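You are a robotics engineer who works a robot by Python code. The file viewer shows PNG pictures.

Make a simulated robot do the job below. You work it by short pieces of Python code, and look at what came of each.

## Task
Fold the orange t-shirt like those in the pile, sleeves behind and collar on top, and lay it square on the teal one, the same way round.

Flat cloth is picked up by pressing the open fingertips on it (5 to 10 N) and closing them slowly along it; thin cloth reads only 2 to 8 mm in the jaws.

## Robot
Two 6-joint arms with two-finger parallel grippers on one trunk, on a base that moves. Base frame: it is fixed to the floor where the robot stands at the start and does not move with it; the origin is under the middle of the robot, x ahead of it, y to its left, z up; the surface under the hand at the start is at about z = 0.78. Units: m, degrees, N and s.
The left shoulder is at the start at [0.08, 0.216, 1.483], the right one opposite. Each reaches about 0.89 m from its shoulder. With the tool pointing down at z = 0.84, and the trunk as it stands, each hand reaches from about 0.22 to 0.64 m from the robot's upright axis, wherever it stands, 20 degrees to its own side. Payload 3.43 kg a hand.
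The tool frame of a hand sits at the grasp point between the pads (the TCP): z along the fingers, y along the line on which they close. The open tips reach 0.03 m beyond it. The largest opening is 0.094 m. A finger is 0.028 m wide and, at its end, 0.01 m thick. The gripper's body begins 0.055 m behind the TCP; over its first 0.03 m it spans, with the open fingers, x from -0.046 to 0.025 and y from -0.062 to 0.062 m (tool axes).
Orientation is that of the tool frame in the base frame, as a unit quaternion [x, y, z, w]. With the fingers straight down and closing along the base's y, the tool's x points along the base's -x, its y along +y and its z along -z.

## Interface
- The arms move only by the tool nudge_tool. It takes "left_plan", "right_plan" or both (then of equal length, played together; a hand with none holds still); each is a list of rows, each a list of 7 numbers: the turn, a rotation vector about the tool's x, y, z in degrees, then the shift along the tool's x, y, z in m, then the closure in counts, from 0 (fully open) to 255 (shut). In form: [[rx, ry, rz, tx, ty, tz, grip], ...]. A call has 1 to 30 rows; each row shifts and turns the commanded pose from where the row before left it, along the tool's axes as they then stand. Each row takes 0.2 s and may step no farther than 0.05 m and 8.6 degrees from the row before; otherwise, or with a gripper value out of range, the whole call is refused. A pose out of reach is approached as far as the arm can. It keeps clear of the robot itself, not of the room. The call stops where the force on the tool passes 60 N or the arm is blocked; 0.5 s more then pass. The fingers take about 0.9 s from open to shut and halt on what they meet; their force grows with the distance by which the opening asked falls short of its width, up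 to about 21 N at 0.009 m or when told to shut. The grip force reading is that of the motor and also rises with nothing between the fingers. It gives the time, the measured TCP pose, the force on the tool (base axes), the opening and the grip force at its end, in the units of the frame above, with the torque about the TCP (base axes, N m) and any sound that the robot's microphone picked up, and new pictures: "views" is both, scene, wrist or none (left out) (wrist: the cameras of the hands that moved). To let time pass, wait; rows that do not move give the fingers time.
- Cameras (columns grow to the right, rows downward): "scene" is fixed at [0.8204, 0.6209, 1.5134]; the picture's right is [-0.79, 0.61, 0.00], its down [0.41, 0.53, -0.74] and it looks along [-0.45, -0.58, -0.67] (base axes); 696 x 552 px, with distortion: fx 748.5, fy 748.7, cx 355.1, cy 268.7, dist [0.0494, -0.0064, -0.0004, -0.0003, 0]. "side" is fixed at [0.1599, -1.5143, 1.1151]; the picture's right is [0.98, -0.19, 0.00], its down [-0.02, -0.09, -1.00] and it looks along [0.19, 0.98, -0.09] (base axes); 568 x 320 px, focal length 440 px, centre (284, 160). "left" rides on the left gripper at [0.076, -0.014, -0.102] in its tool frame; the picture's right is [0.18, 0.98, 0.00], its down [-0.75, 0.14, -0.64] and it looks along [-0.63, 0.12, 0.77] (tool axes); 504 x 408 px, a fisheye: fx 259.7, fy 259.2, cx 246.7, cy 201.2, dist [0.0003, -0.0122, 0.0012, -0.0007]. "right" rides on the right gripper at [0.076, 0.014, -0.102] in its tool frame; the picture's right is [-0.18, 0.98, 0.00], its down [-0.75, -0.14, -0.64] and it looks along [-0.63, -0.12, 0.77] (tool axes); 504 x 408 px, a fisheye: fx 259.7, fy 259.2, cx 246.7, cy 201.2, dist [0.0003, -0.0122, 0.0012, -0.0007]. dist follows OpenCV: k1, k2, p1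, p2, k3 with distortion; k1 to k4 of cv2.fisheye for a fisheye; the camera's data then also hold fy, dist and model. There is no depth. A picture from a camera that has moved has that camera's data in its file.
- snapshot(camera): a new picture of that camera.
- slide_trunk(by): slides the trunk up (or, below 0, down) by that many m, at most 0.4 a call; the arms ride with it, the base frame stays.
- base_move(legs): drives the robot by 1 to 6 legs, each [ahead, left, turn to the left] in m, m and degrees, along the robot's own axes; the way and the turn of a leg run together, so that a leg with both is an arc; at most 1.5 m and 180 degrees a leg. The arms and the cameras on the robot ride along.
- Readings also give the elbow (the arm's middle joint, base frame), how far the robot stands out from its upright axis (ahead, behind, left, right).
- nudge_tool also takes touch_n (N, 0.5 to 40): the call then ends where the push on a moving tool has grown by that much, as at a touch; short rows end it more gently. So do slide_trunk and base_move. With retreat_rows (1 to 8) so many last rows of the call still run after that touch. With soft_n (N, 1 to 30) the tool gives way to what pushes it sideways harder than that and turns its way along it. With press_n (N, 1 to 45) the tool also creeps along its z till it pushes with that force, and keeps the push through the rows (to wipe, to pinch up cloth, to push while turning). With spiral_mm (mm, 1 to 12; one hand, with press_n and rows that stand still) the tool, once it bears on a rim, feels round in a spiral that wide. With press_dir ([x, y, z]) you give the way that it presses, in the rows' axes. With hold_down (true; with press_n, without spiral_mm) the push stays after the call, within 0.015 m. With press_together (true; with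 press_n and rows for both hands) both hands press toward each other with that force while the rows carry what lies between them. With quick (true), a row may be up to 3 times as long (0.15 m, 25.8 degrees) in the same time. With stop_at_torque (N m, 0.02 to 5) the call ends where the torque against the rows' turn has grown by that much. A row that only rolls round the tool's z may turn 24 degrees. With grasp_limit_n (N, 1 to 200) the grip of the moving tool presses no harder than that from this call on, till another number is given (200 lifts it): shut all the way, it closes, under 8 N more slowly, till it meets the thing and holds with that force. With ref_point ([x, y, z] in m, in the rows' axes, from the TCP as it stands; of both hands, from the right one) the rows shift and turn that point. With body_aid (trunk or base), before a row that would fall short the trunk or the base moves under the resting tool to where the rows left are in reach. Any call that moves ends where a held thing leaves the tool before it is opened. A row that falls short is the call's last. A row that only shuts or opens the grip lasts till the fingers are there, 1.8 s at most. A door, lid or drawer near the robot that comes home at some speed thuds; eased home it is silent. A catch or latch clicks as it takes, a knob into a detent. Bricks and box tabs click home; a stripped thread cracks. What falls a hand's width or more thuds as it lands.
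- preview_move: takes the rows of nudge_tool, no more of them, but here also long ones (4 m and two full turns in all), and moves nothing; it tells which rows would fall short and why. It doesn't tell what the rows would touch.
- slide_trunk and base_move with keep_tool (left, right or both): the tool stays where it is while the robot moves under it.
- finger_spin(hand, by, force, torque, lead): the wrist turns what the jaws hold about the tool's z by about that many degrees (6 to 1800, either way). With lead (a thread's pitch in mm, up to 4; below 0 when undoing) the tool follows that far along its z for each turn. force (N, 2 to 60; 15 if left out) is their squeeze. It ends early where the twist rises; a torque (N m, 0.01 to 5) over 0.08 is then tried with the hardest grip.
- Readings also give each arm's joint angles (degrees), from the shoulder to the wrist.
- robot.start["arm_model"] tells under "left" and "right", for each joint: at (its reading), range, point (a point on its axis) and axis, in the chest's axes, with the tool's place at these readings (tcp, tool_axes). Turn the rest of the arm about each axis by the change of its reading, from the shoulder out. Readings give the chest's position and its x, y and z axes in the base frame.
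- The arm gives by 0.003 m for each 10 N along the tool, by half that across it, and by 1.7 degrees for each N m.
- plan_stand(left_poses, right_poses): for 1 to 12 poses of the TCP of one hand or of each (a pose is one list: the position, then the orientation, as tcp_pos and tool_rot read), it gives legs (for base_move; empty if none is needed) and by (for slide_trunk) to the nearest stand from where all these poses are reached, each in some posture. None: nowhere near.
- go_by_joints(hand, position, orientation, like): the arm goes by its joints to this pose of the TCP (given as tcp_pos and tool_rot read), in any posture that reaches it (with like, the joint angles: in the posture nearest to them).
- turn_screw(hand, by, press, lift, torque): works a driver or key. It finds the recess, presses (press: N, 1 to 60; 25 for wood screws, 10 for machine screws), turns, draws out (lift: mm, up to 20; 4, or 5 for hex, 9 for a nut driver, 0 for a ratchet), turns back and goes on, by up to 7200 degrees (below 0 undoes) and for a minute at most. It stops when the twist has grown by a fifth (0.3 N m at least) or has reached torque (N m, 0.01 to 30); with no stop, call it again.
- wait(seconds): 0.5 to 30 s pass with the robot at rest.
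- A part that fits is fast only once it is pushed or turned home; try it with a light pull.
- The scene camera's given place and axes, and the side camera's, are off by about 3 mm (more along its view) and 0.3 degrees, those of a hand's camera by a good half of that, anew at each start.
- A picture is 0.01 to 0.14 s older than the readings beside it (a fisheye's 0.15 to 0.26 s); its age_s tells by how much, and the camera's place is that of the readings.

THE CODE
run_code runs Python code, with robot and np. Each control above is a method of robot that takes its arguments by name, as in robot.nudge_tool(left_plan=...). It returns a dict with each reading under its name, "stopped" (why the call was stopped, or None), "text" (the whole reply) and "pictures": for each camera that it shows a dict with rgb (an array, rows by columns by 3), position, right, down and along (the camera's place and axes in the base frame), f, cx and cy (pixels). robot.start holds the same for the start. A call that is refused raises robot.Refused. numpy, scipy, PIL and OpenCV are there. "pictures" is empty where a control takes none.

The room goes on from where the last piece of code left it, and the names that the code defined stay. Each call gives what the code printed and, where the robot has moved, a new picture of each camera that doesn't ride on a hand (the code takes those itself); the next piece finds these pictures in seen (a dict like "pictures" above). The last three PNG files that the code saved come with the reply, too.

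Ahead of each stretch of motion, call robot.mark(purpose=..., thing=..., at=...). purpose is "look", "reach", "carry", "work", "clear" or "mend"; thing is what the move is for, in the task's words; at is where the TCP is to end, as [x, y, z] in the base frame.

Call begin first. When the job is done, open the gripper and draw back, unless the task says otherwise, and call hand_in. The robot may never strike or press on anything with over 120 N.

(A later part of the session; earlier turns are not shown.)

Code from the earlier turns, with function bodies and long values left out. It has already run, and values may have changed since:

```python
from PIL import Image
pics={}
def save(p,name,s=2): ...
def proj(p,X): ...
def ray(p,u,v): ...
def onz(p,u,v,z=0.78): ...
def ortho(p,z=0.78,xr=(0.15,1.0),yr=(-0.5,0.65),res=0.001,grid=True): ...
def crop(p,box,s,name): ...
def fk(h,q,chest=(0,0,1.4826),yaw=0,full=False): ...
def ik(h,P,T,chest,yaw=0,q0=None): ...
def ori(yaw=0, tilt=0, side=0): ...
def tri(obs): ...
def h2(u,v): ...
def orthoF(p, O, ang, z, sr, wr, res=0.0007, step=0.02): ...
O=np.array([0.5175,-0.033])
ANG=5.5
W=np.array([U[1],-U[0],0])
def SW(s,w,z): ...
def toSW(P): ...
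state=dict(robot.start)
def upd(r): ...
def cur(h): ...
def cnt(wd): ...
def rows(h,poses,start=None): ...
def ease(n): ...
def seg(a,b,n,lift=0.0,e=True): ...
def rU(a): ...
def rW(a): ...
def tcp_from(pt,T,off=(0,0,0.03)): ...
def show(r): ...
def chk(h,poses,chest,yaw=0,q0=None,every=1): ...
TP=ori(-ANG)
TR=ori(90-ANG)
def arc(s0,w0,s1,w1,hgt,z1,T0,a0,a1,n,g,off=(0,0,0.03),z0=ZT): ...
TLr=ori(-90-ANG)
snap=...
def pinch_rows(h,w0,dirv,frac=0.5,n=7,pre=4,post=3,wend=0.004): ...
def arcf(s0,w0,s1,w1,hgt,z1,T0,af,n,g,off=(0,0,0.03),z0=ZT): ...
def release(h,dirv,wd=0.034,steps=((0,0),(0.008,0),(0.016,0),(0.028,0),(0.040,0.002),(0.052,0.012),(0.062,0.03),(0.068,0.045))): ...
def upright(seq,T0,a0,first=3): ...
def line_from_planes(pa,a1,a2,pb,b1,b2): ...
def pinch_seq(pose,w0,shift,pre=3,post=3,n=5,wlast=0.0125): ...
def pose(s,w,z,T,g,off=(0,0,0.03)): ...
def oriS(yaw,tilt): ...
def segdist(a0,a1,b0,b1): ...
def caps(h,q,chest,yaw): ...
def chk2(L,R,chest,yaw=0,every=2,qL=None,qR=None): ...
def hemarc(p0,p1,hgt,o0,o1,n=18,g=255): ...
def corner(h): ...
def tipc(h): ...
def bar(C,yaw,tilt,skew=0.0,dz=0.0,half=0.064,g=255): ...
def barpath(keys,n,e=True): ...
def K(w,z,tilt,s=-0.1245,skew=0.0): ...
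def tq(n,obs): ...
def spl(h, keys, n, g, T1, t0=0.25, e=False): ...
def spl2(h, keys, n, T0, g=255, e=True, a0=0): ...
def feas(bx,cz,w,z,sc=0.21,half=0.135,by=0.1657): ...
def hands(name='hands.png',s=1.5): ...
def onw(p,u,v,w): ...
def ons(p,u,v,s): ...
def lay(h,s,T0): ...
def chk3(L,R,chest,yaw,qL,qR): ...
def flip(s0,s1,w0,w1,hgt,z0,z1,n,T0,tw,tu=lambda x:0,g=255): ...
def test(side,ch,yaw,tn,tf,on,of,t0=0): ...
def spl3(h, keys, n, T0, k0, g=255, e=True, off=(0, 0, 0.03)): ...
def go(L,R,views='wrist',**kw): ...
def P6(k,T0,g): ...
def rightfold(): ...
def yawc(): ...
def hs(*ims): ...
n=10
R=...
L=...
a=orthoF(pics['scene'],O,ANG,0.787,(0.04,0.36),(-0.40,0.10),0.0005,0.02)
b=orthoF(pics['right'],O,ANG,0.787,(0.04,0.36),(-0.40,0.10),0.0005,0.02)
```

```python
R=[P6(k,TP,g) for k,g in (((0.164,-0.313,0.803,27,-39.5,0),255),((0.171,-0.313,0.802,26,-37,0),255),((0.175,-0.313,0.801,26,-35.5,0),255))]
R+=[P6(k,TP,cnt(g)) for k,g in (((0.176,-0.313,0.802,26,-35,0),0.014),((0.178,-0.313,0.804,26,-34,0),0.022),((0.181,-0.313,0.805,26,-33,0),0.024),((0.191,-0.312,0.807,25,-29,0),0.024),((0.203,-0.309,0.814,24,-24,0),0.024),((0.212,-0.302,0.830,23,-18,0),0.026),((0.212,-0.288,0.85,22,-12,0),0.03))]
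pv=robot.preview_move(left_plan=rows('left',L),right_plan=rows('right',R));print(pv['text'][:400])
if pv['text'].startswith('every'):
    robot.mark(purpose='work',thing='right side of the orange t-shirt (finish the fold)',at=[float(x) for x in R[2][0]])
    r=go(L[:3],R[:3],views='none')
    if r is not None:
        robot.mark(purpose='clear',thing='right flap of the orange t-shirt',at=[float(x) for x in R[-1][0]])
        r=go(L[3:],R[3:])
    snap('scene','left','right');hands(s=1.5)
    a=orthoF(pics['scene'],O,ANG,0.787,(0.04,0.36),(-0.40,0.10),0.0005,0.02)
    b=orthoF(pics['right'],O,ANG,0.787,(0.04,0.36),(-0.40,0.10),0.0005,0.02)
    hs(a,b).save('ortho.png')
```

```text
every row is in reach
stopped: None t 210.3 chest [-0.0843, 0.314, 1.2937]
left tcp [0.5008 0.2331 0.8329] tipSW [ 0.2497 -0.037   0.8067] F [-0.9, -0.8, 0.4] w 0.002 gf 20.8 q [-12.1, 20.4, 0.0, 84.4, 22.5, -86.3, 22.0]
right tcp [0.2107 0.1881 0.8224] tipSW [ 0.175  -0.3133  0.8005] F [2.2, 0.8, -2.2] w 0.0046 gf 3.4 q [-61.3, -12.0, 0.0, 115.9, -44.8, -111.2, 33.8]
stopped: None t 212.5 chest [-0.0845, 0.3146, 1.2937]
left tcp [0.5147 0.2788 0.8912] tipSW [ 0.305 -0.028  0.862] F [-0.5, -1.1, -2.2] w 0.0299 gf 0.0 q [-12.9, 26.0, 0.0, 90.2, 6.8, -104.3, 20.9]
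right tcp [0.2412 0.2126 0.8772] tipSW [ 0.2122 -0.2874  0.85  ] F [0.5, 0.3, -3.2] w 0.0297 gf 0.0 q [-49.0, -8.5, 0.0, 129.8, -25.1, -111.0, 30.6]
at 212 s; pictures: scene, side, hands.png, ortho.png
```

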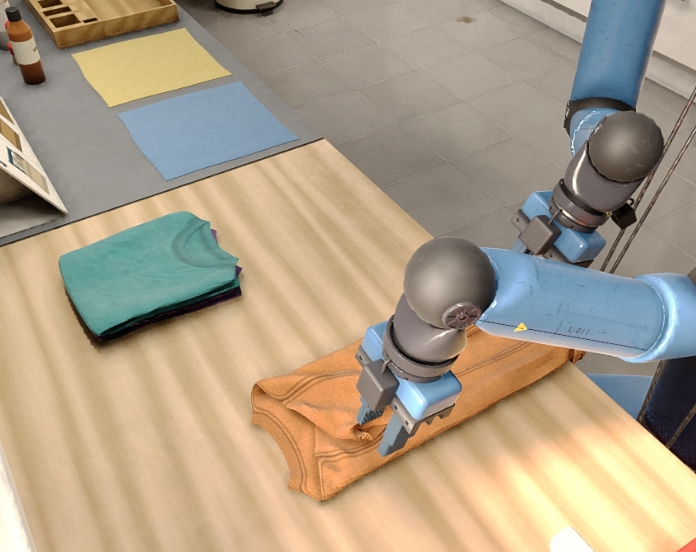

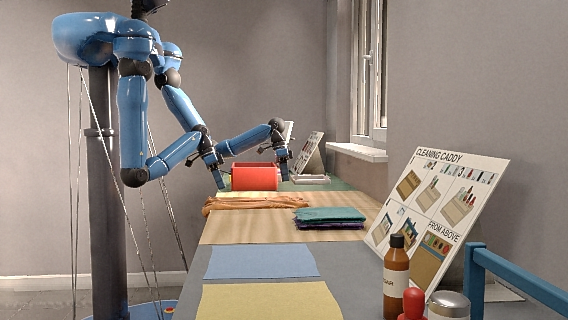

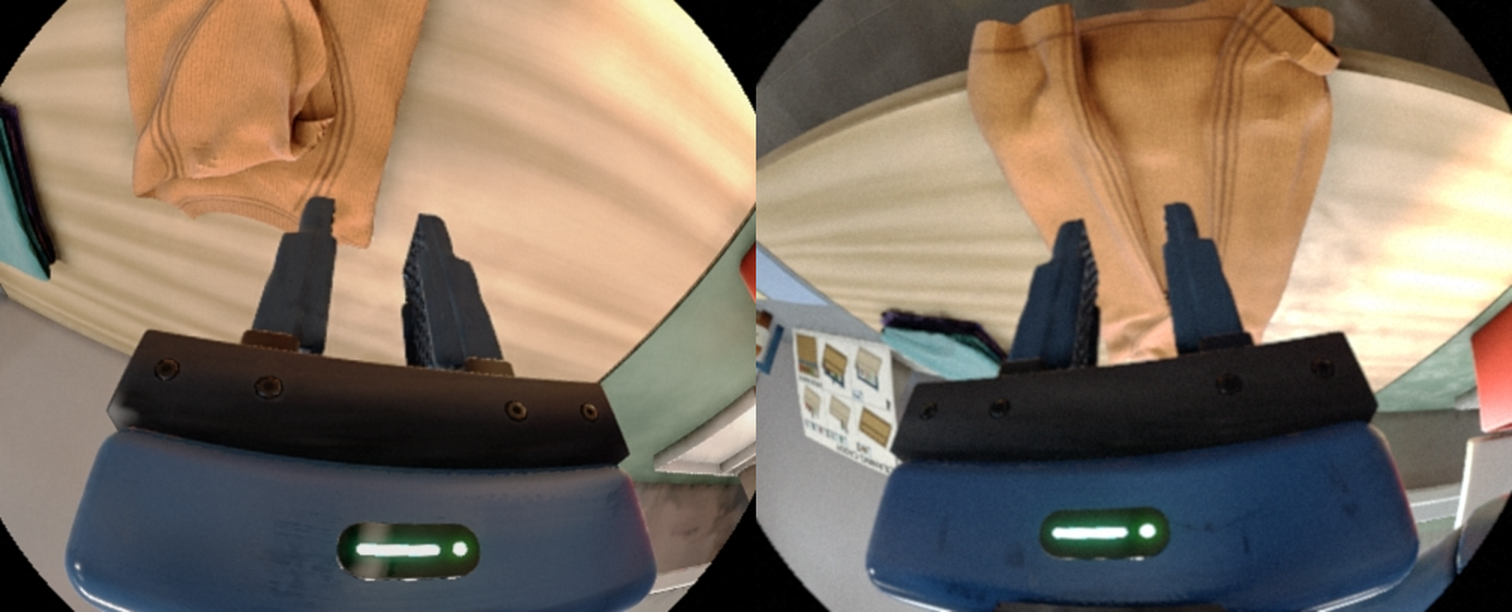

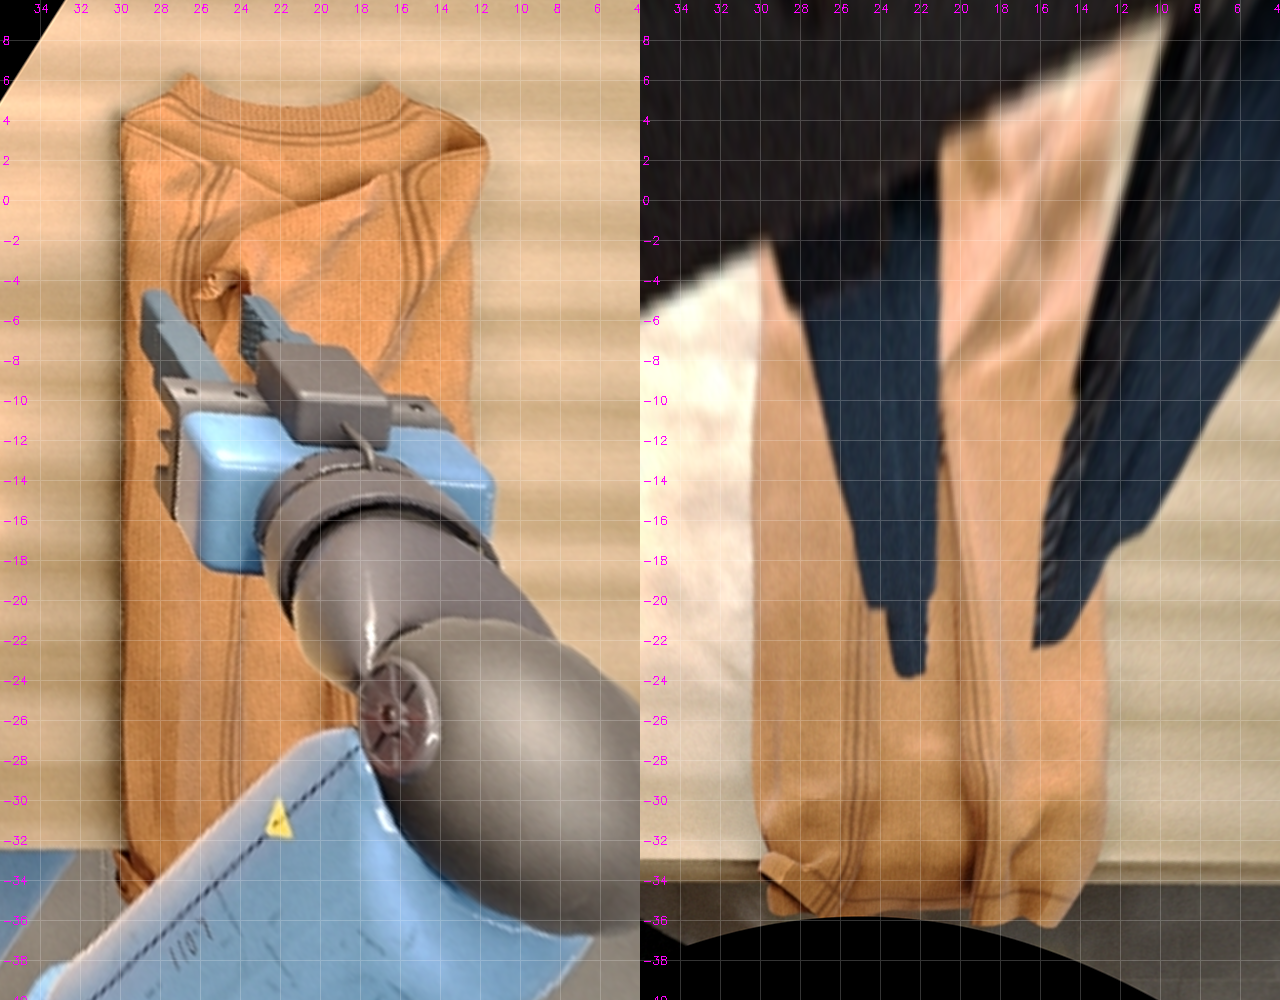

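```python
snap('side');crop(pics['side'],(190,185,320,235),9,'c.png')
ch=np.array(state['chest position']);yw=yawc()
q0L=[0,40,0,50,0,-100,-85];q0R=[0,40,0,50,0,-100,-70]
def both(w,z,a,ch,yw,sl=0.287,sr=0.137):
    o=chk3([pose(sl,w,z,rU(a)@TLr,0)],[pose(sr,w,z,rU(a)@TR,0)],ch,yw,q0L,q0R)
    el=[toSW(fk(h,q,np.array(ch),yw,True)[2][3]).round(2) for h,q in (('left',o[3]),('right',o[4]))]
    print(w,z,a,'gap',o[0],'err',o[2],np.delete(o[3],2),np.delete(o[4],2),el)
for a in (0,-4,-6): both(0.028,0.784,a,ch,yw)
for w,z,a in ((0.0,0.84,5),(-0.05,0.905,15),(-0.05,0.905,25)): both(w,z,a,ch,yw)
for d in (0.2,0.24):
    c2=ch-W*d;print('back',d)
    for w,z,a in ((-0.3,0.865,55),(-0.33,0.825,75),(-0.39,0.82,80),(-0.39,0.77,90),(-0.335,0.77,90),(-0.2,0.95,60),(-0.16,1.03,45)): both(w,z,a,c2,yw)
```

```text
0.028 0.784 0 gap 0.044 err 0.0 [-16.  45.  43.   0. -88. -70.] [-12.  46.  41.  -0. -87. -83.] [array([ 0.4 , -0.27,  1.06]), array([ 0.1 , -0.29,  1.07])]
0.028 0.784 -4 gap 0.044 err 0.0 [-15.  51.  31.   1. -86. -70.] [-11.  53.  27.   0. -84. -84.] [array([ 0.39, -0.25,  1.09]), array([ 0.1 , -0.26,  1.11])]
0.028 0.784 -6 gap 0.044 err 1.8 [-15.  56.  21.   2. -83. -71.] [-11.  60.  12.   1. -79. -84.] [array([ 0.39, -0.23,  1.12]), array([ 0.1 , -0.24,  1.14])]
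0.0 0.84 5 gap 0.044 err 0.0 [ -17.   35.   71.   -2. -102.  -68.] [ -12.   35.   71.   -1. -101.  -83.] [array([ 0.41, -0.31,  1.02]), array([ 0.1 , -0.34,  1.02])]
-0.05 0.905 15 gap 0.044 err 0.0 [ -21.   26.   99.   -7. -111.  -67.] [ -14.   25.  100.   -2. -110.  -82.] [array([ 0.41, -0.36,  0.98]), array([ 0.1 , -0.39,  0.98])]
-0.05 0.905 25 gap 0.044 err 0.0 [ -24.   20.  105.  -12. -103.  -66.] [ -14.   18.  108.   -4. -101.  -82.] [array([ 0.42, -0.4 ,  0.97]), array([ 0.09, -0.43,  0.96])]
back 0.2
-0.3 0.865 55 gap 0.044 err 0.0 [-36.  -5. 114. -36. -67. -48.] [-19. -10. 119. -14. -56. -74.] [array([ 0.49, -0.73,  0.93]), array([ 0.06, -0.8 ,  0.93])]
-0.33 0.825 75 gap 0.044 err 0.0 [-45. -12. 101. -72. -51. -10.] [-23. -20. 107. -56. -21. -32.] [array([ 0.53, -0.76,  0.93]), array([ 0.04, -0.86,  0.94])]
-0.39 0.82 80 gap 0.044 err 0.0 [-57. -17. 100. -82. -61.   3.] [-30. -28. 107. -90. -25.   4.] [array([ 0.56, -0.77,  0.94]), array([ 0.01, -0.9 ,  0.96])]
-0.39 0.77 90 gap 0.044 err 0.0 [ -57.  -12.   78. -102.  -65.   26.] [ -31.  -23.   86.   47.   36. -131.] [array([ 0.53, -0.75,  0.93]), array([ 0.02, -0.87,  0.95])]
-0.335 0.77 90 gap 0.044 err 0.0 [ -47.   -8.   74. -107.  -55.   29.] [ -24.  -15.   81.   40.   31. -126.] [array([ 0.51, -0.74,  0.93]), array([ 0.05, -0.83,  0.93])]
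-0.2 0.95 60 gap 0.044 err 0.0 [-27.  10. 110. -30. -67. -60.] [-16.   7. 113. -11. -61. -79.] [array([ 0.44, -0.65,  0.94]), array([ 0.08, -0.69,  0.94])]
-0.16 1.03 45 gap 0.044 err 0.0 [-22.  29. 106. -19. -94. -71.] [-14.  28. 108.  -6. -92. -84.] [array([ 0.4 , -0.55,  0.99]), array([ 0.1 , -0.57,  0.99])]
back 0.24
-0.3 0.865 55 gap 0.044 err 0.0 [-32.   0. 109. -33. -64. -51.] [-17.  -4. 113. -12. -56. -76.] [array([ 0.47, -0.75,  0.93]), array([ 0.07, -0.8 ,  0.93])]
-0.33 0.825 75 gap 0.044 err 0.0 [-39.  -8.  97. -70. -45. -13.] [-20. -14. 102. -48. -20. -39.] [array([ 0.51, -0.78,  0.93]), array([ 0.05, -0.86,  0.93])]
-0.39 0.82 80 gap 0.044 err 0.0 [-49. -14.  98. -82. -53.   1.] [-25. -23. 104. -85. -20.  -2.] [array([ 0.54, -0.81,  0.93]), array([ 0.03, -0.91,  0.95])]
-0.39 0.77 90 gap 0.044 err 0.0 [ -50.   -9.   75. -106.  -58.   28.] [ -26.  -17.   83.   42.   32. -127.] [array([ 0.51, -0.79,  0.93]), array([ 0.04, -0.88,  0.94])]
-0.335 0.77 90 gap 0.044 err 0.0 [ -41.   -3.   70. -111.  -50.   31.] [ -21.  -10.   76.   36.   28. -123.] [array([ 0.48, -0.76,  0.93]), array([ 0.06, -0.84,  0.93])]
-0.2 0.95 60 gap 0.044 err 0.0 [-25.  15. 103. -28. -64. -61.] [-15.  13. 105. -10. -59. -80.] [array([ 0.43, -0.66,  0.95]), array([ 0.09, -0.7 ,  0.95])]
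-0.16 1.03 45 gap 0.044 err 0.0 [-20.  34.  98. -17. -89. -72.] [-13.  33.  99.  -6. -87. -84.] [array([ 0.4 , -0.56,  1.01]), array([ 0.1 , -0.59,  1.01])]
at 212 s; pictures: c.png
```

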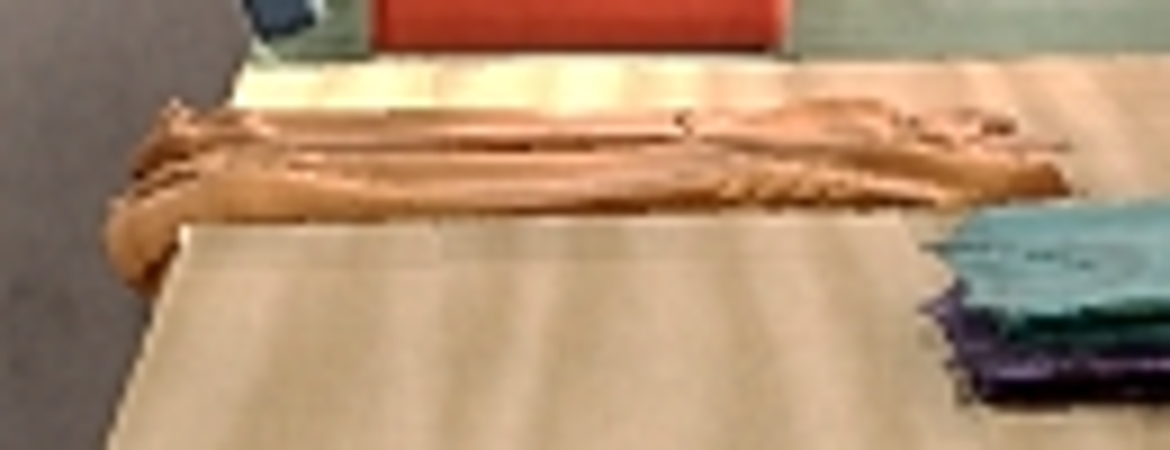

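```python
n=16
w0=0.034
L=spl('left',[(0.315,0.0,0.862),(0.298,0.022,0.845),(0.287,0.027,0.815)],n,cnt(w0),rU(-2)@TLr,t0=0.0,e=True)
R=spl('right',[(0.155,-0.17,0.868),(0.13,-0.03,0.858),(0.136,0.025,0.822)],n,cnt(w0),rU(-2)@TR,t0=0.0,e=True)
o=chk3(L,R,state['chest position'],yawc(),state['left_joint angles'],state['right_joint angles']);print(o)
print([max(np.linalg.norm(x[:3]) for x in rows(h,P)) for h,P in (('left',L),('right',R))],[max(np.linalg.norm(x[3:6]) for x in rows(h,P)) for h,P in (('left',L),('right',R))])
if o[0]>0.025:
    robot.mark(purpose='reach',thing='the two shoulders of the orange t-shirt',at=[float(x) for x in SW(0.287,0.028,0.815)])
    r=go(L,R)
    snap('scene','left','right');hands(s=1.5)
    a=orthoF(pics['left'],O,ANG,0.787,(0.23,0.33),(-0.04,0.08),0.0002,0.01)
    b=orthoF(pics['right'],O,ANG,0.79,(0.09,0.19),(-0.04,0.08),0.0002,0.01)
    hs(a,b).save('ortho.png')
```

```text
(np.float64(0.045), (15, 'box', 'box'), np.float64(0.0), array([-15.,  46.,   0.,  46.,   1., -95., -70.]), array([-11.,  47.,   0.,  47.,   0., -96., -83.]))
[np.float64(7.315810458953385), np.float64(7.292601688380292)] [np.float64(0.009783478111490801), np.float64(0.04035744373601485)]
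stopped: None t 216.0 chest [-0.0839, 0.3142, 1.2937]
left tcp [0.5732 0.2497 0.8449] tipSW [0.2868 0.0274 0.8149] F [-0.7, -0.8, 1.3] w 0.0341 gf 0.0 q [-15.3, 46.1, 0.0, 47.2, 0.5, -94.9, -69.7]
right tcp [0.5573 0.0999 0.851 ] tipSW [0.136  0.0257 0.821 ] F [-0.8, 0.2, -0.3] w 0.0337 gf 0.0 q [-11.5, 47.1, 0.0, 46.3, 0.1, -95.7, -83.6]
at 216 s; pictures: scene, side, hands.png, ortho.png
```

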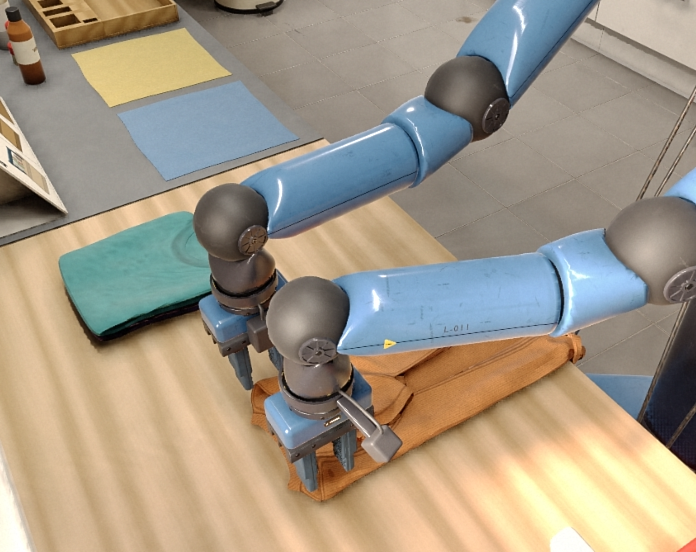

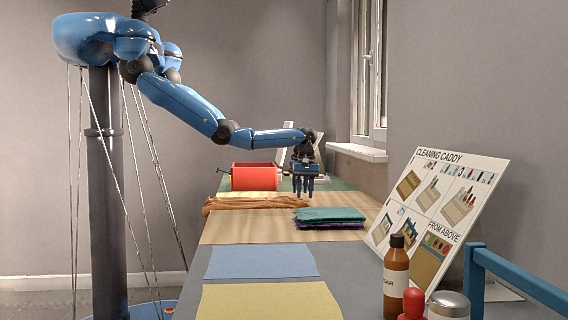

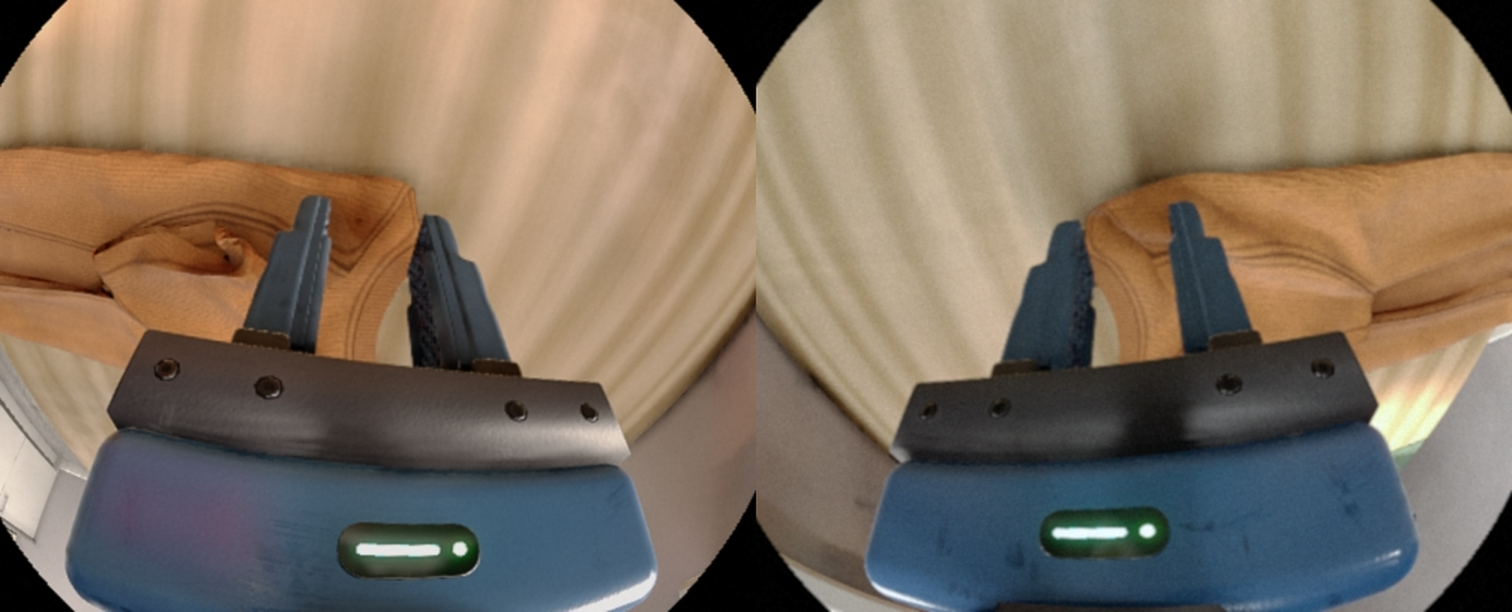

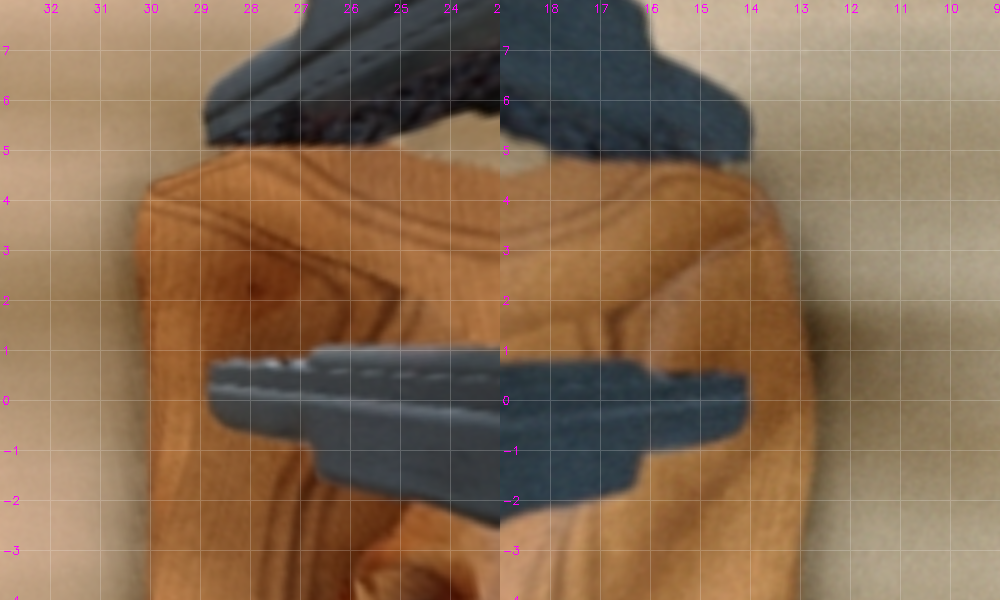

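```python
TL4=rU(-4)@TLr;TR4=rU(-4)@TR
a=(cur('left')[0],cur('left')[1],cnt(w0));b=(cur('right')[0],cur('right')[1],cnt(w0))
pL=pose(0.288,0.029,0.787,TL4,cnt(w0));pR=pose(0.138,0.027,0.787,TR4,cnt(w0))
r=go(seg(a,pL,4),seg(b,pR,4),views='wrist')
if r is not None and r['stopped'] is None:
    snap('left','right');hands('before.png',1.5)
    L=pinch_seq(pose(0.288,0.029,0.785,TL4,0),w0,-W*0.0135,pre=3,post=3,n=5)
    R=pinch_seq(pose(0.138,0.027,0.785,TR4,0),w0,-W*0.0135,pre=3,post=3,n=5)
    r=robot.nudge_tool(left_plan=rows('left',L),right_plan=rows('right',R),press_n=6.5,views='wrist');show(r)
    snap('scene','left','right');hands(s=1.5)
    crop(pics['scene'],(230,350,400,520),5,'c.png')
```

```text
stopped: None t 217.4 chest [-0.0839, 0.3141, 1.2937]
left tcp [0.5757 0.2506 0.8174] tipSW [0.2879 0.0285 0.7875] F [-1.7, -1.4, -1.7] w 0.0341 gf 0.1 q [-14.8, 50.9, 0.0, 32.8, 1.5, -87.7, -70.4]
right tcp [0.5587 0.1017 0.8166] tipSW [0.1382 0.026  0.7867] F [1.0, -0.4, 1.5] w 0.0337 gf 0.0 q [-11.5, 51.5, 0.0, 31.5, 0.7, -86.9, -83.6]
stopped: None t 219.9 chest [-0.0854, 0.3145, 1.2937]
left tcp [0.563  0.2518 0.8134] tipSW [0.2877 0.0163 0.7835] F [0.2, -3.8, 7.0] w 0.0064 gf 6.8 q [-15.3, 46.0, 0.0, 41.4, 1.3, -90.6, -69.9]
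right tcp [0.5471 0.103  0.814 ] tipSW [0.1381 0.0145 0.7841] F [2.9, 0.6, 6.1] w 0.0053 gf 4.0 q [-11.8, 47.1, 0.0, 39.5, 0.2, -90.2, -82.8]
at 220 s; pictures: scene, side, before.png, hands.png, c.png
```

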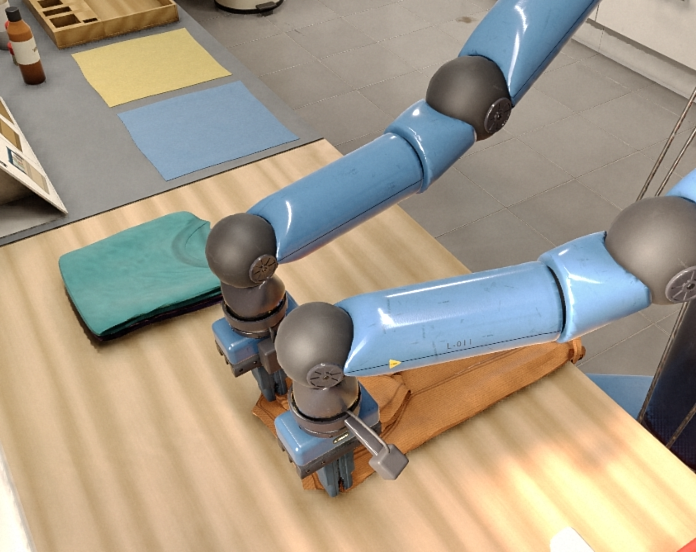

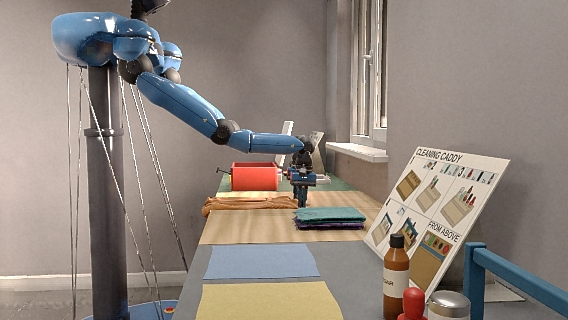

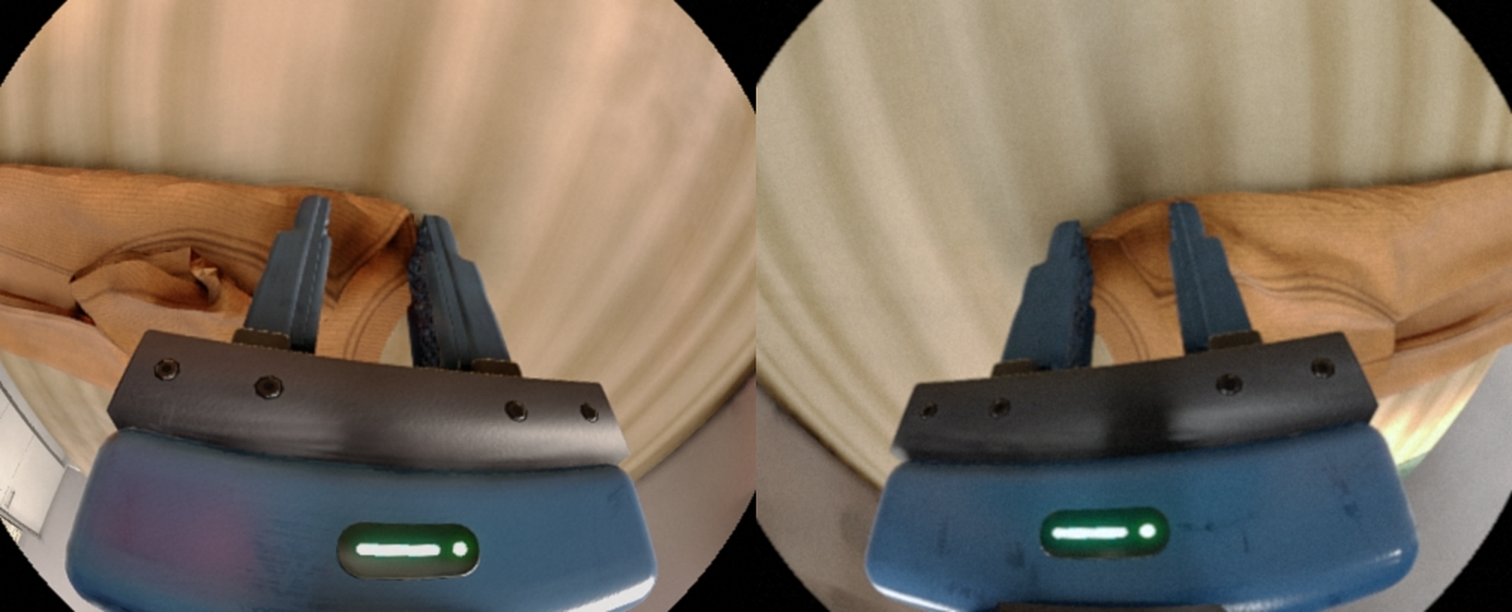

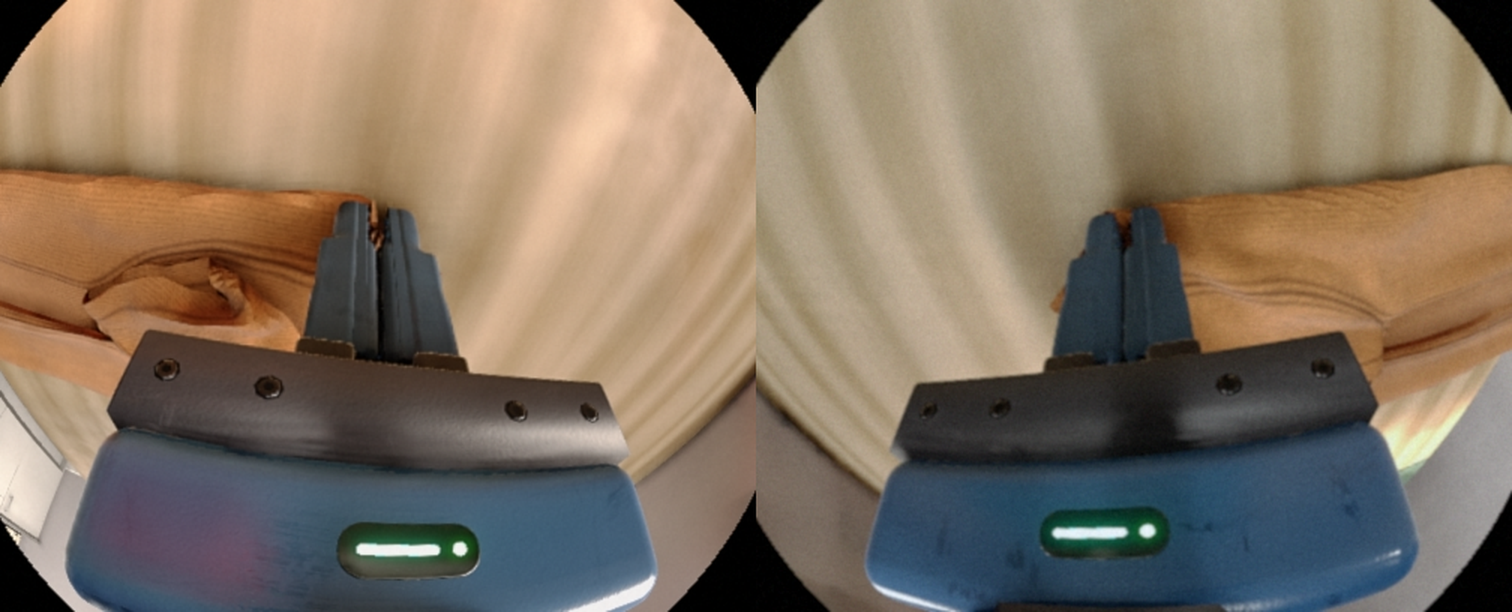

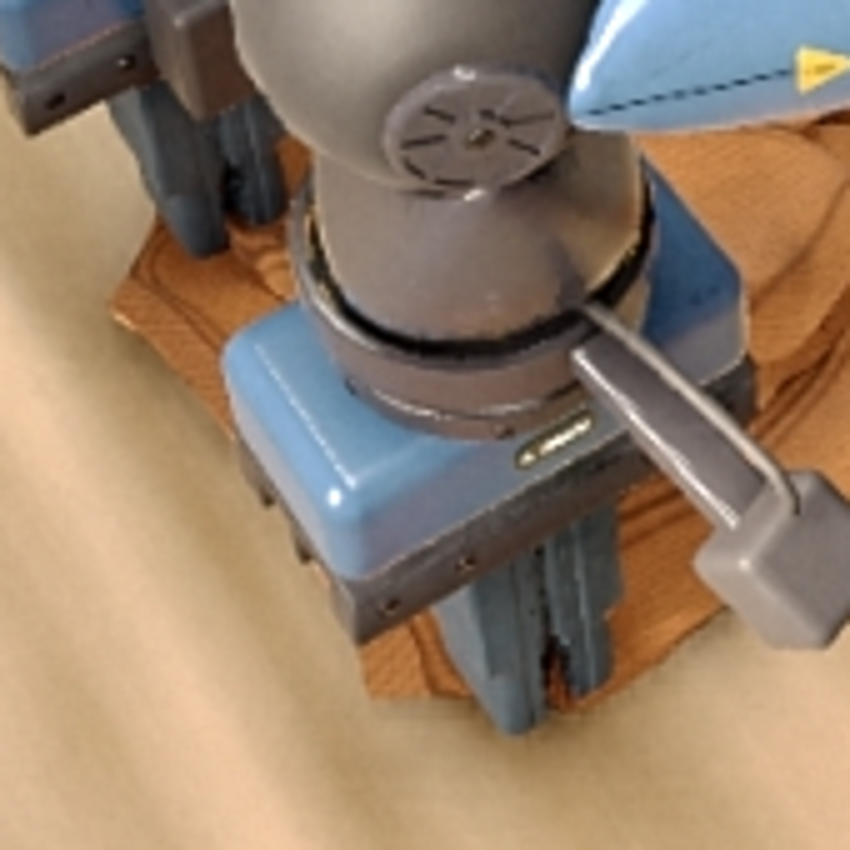

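```python
snap('side','scene');s_before=pics['side'];c_before=pics['scene']
robot.mark(purpose='work',thing='collar half of the orange t-shirt (fold over onto the hem half)',at=[float(x) for x in SW(0.288,-0.36,0.83)])
L=spl2('left',[(0.288,0.022,0.798,-1),(0.288,0.034,0.815,3)],5,TLr,a0=-4)
R=spl2('right',[(0.138,0.020,0.798,-1),(0.138,0.032,0.815,3)],5,TR,a0=-4)
r=go(L,R)
snap('side','scene','left','right');hands()
def cr(p,box,s): return np.array(Image.fromarray(p['rgb']).crop(box).resize(((box[2]-box[0])*s,(box[3]-box[1])*s),Image.BICUBIC))
Image.fromarray(np.vstack([cr(s_before,(190,180,320,225),9),cr(pics['side'],(190,180,320,225),9)])).save('a.png')
hs(cr(c_before,(500,310,600,400),6),cr(pics['scene'],(500,310,600,400),6)).save('b.png')
```

```text
stopped: None t 221.4 chest [-0.0841, 0.3142, 1.2937]
left tcp [0.5764 0.2504 0.842 ] tipSW [0.2878 0.0328 0.812 ] F [-1.4, -1.7, -1.5] w 0.0044 gf 20.8 q [-15.7, 43.2, 0.0, 52.1, -1.1, -93.0, -69.5]
right tcp [0.5602 0.1008 0.8408] tipSW [0.1373 0.0311 0.8108] F [0.1, 0.5, -1.6] w 0.0022 gf 20.7 q [-11.7, 43.2, 0.0, 51.8, -0.3, -92.2, -83.4]
at 221 s; pictures: scene, side, hands.png, a.png, b.png
```

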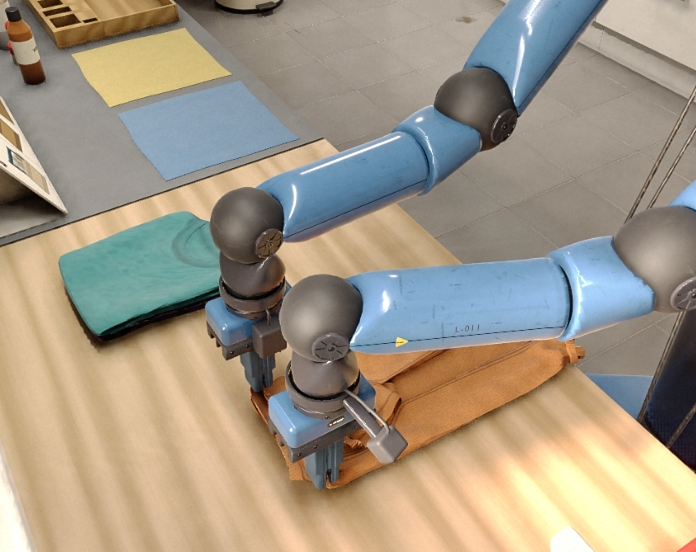

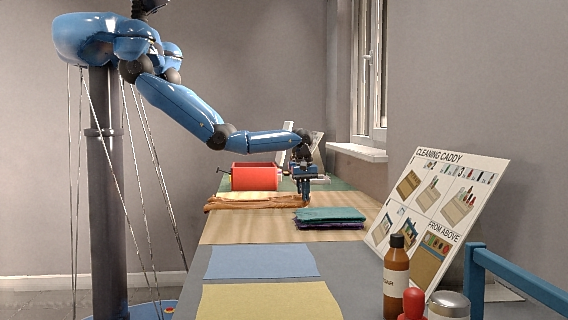

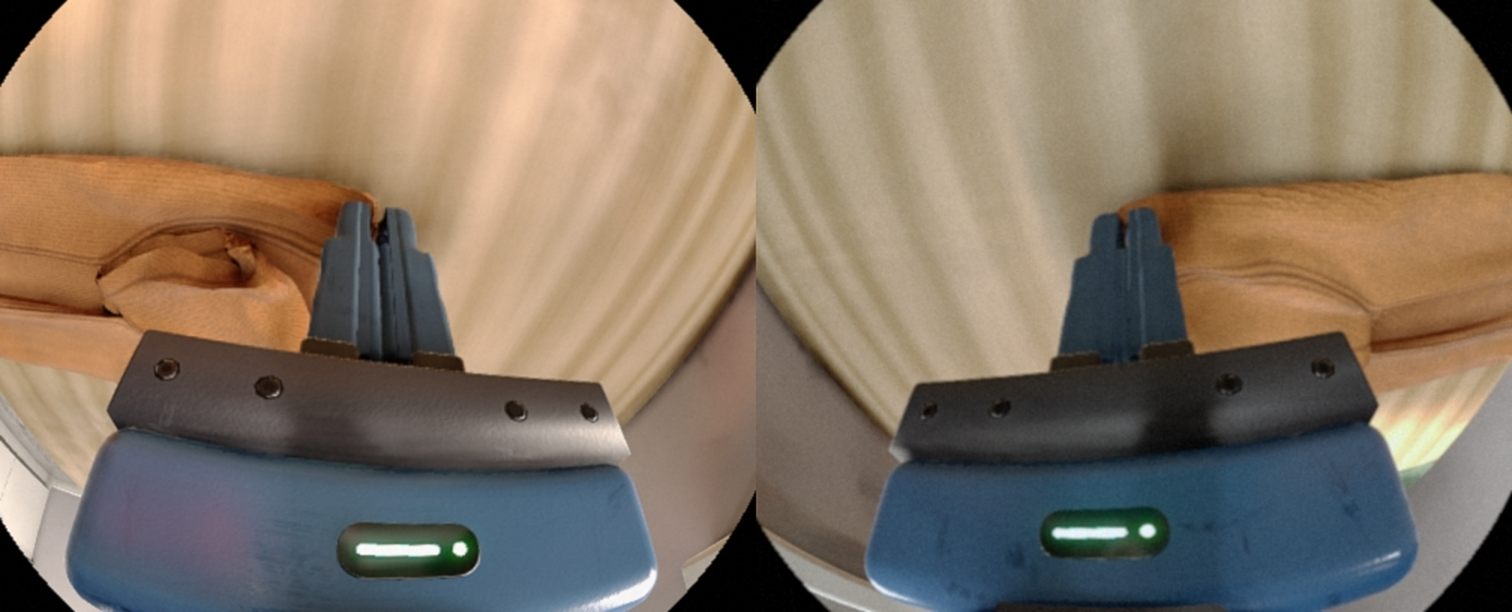

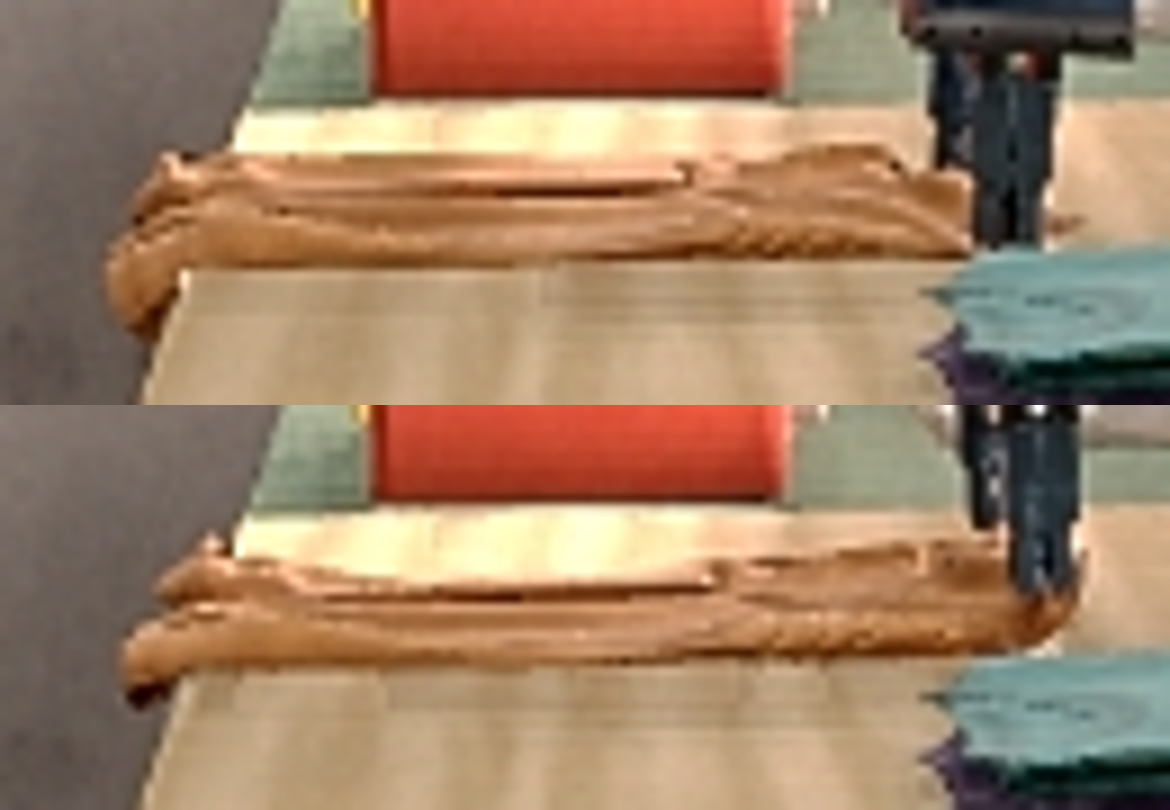

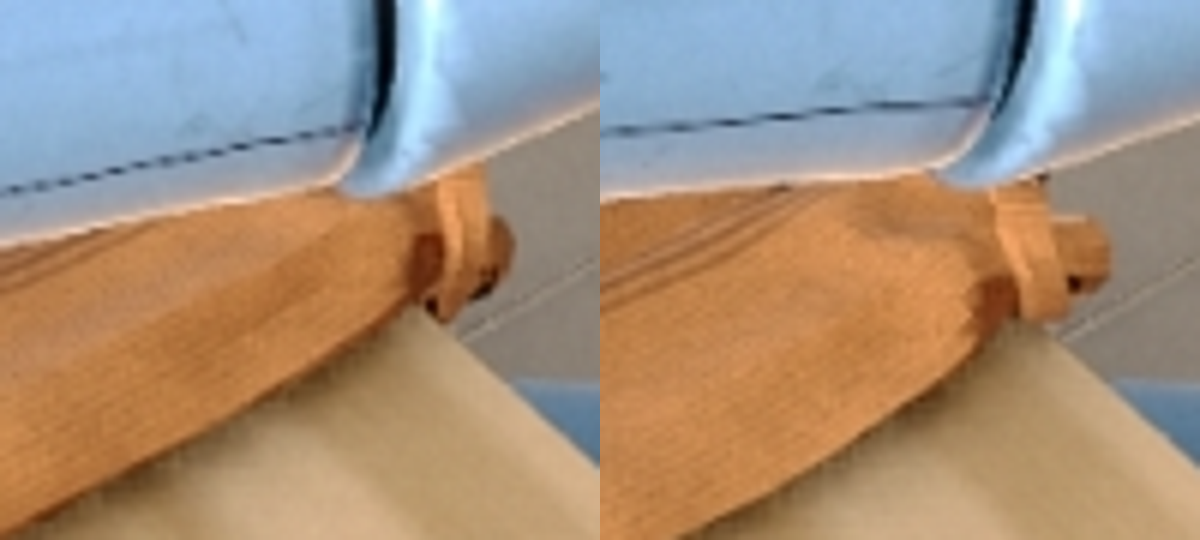

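```python
a=orthoF(c_before,O,ANG,0.785,(0.18,0.36),(-0.40,0.10),0.0005,0.02)
b=orthoF(pics['scene'],O,ANG,0.785,(0.18,0.36),(-0.40,0.10),0.0005,0.02)
hs(a,b).save('ortho.png')
print(ons(pics['side'],190+133/9,180+(703-405)/9,0.14),ons(pics['side'],190+122/9,180+(660-405)/9,0.14),ons(pics['side'],190+182/9,180+(670-405)/9,0.125))
```

```text
[ 0.14  -0.354  0.769] [ 0.14  -0.359  0.787] [ 0.125 -0.333  0.785]
at 221 s; pictures: ortho.png
```

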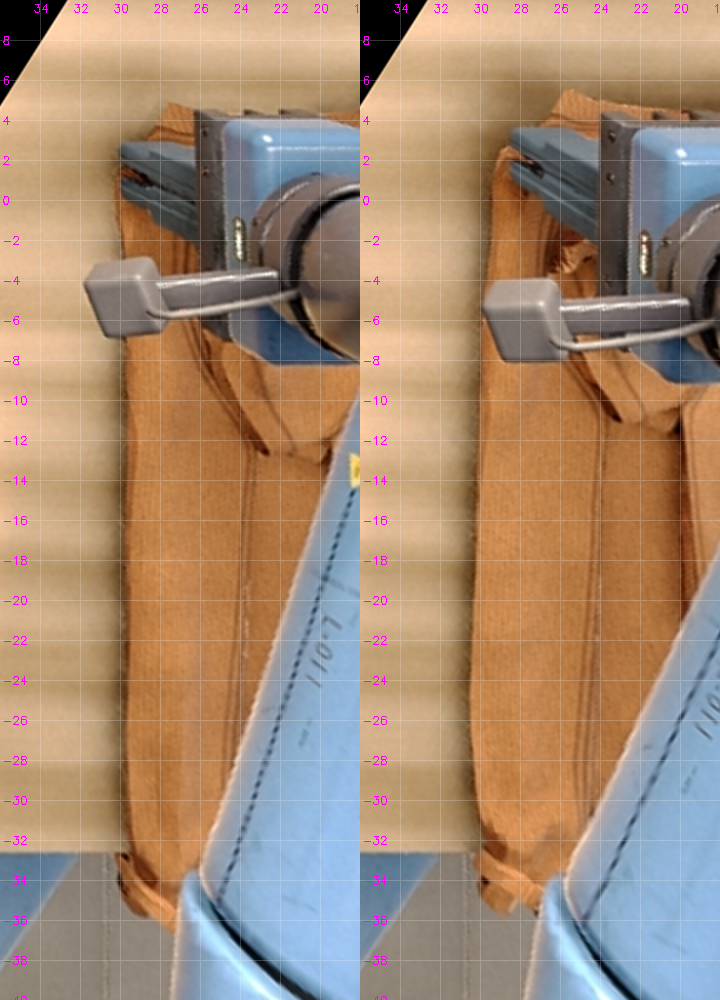

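```python
keys=[(0.002,0.848,10),(-0.053,0.898,22),(-0.105,0.937,33),(-0.135,0.948,38)]
n=11
L=spl2('left',[(0.288,)+k for k in keys],n,TLr,a0=3)
R=spl2('right',[(0.138,)+k for k in keys],n,TR,a0=3)
chk2(L,R,state['chest position'],yawc(),5,state['left_joint angles'],state['right_joint angles'])
both(-0.135,0.948,38,SW(0.215,-0.92,1.2937),-5.5)
r=go(L,R)
snap('side','scene','left','right');hands()
crop(pics['side'],(180,120,330,230),7,'a.png')
save(pics['scene'],'b.png',1.6)
```

```text
0 L [-16  41  58  -1 -95 -69] 0 R [-12  41  57  -1 -94 -83] 0 gap 0.044 box box
5 L [ -24   18  109  -12 -105  -66] 0 R [ -15   17  111   -4 -103  -82] 0 gap 0.044 box box
10 L [ -34    6  128  -23 -102  -62] 0 R [-19   2 133  -9 -98 -80] 0 gap 0.044 box box
-0.135 0.948 38 gap 0.044 err 0.0 [-14.  42.  70.  -9. -75. -76.] [-14.  42.  70.  -9. -75. -77.] [array([ 0.37, -0.58,  1.05]), array([ 0.06, -0.58,  1.05])]
stopped: None t 224.2 chest [-0.0841, 0.314, 1.2937]
left tcp [0.393  0.2685 0.9714] tipSW [ 0.2882 -0.1344  0.9477] F [-1.4, -1.9, -1.2] w 0.0044 gf 20.7 q [-34.2, 6.2, 0.0, 128.2, -23.3, -102.2, -62.4]
right tcp [0.3771 0.1199 0.9709] tipSW [ 0.1387 -0.136   0.9472] F [1.6, 1.5, -2.6] w 0.0022 gf 21.2 q [-19.0, 2.1, 0.0, 133.3, -8.8, -98.2, -80.0]
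at 226 s; pictures: scene, side, hands.png, a.png, b.png
```

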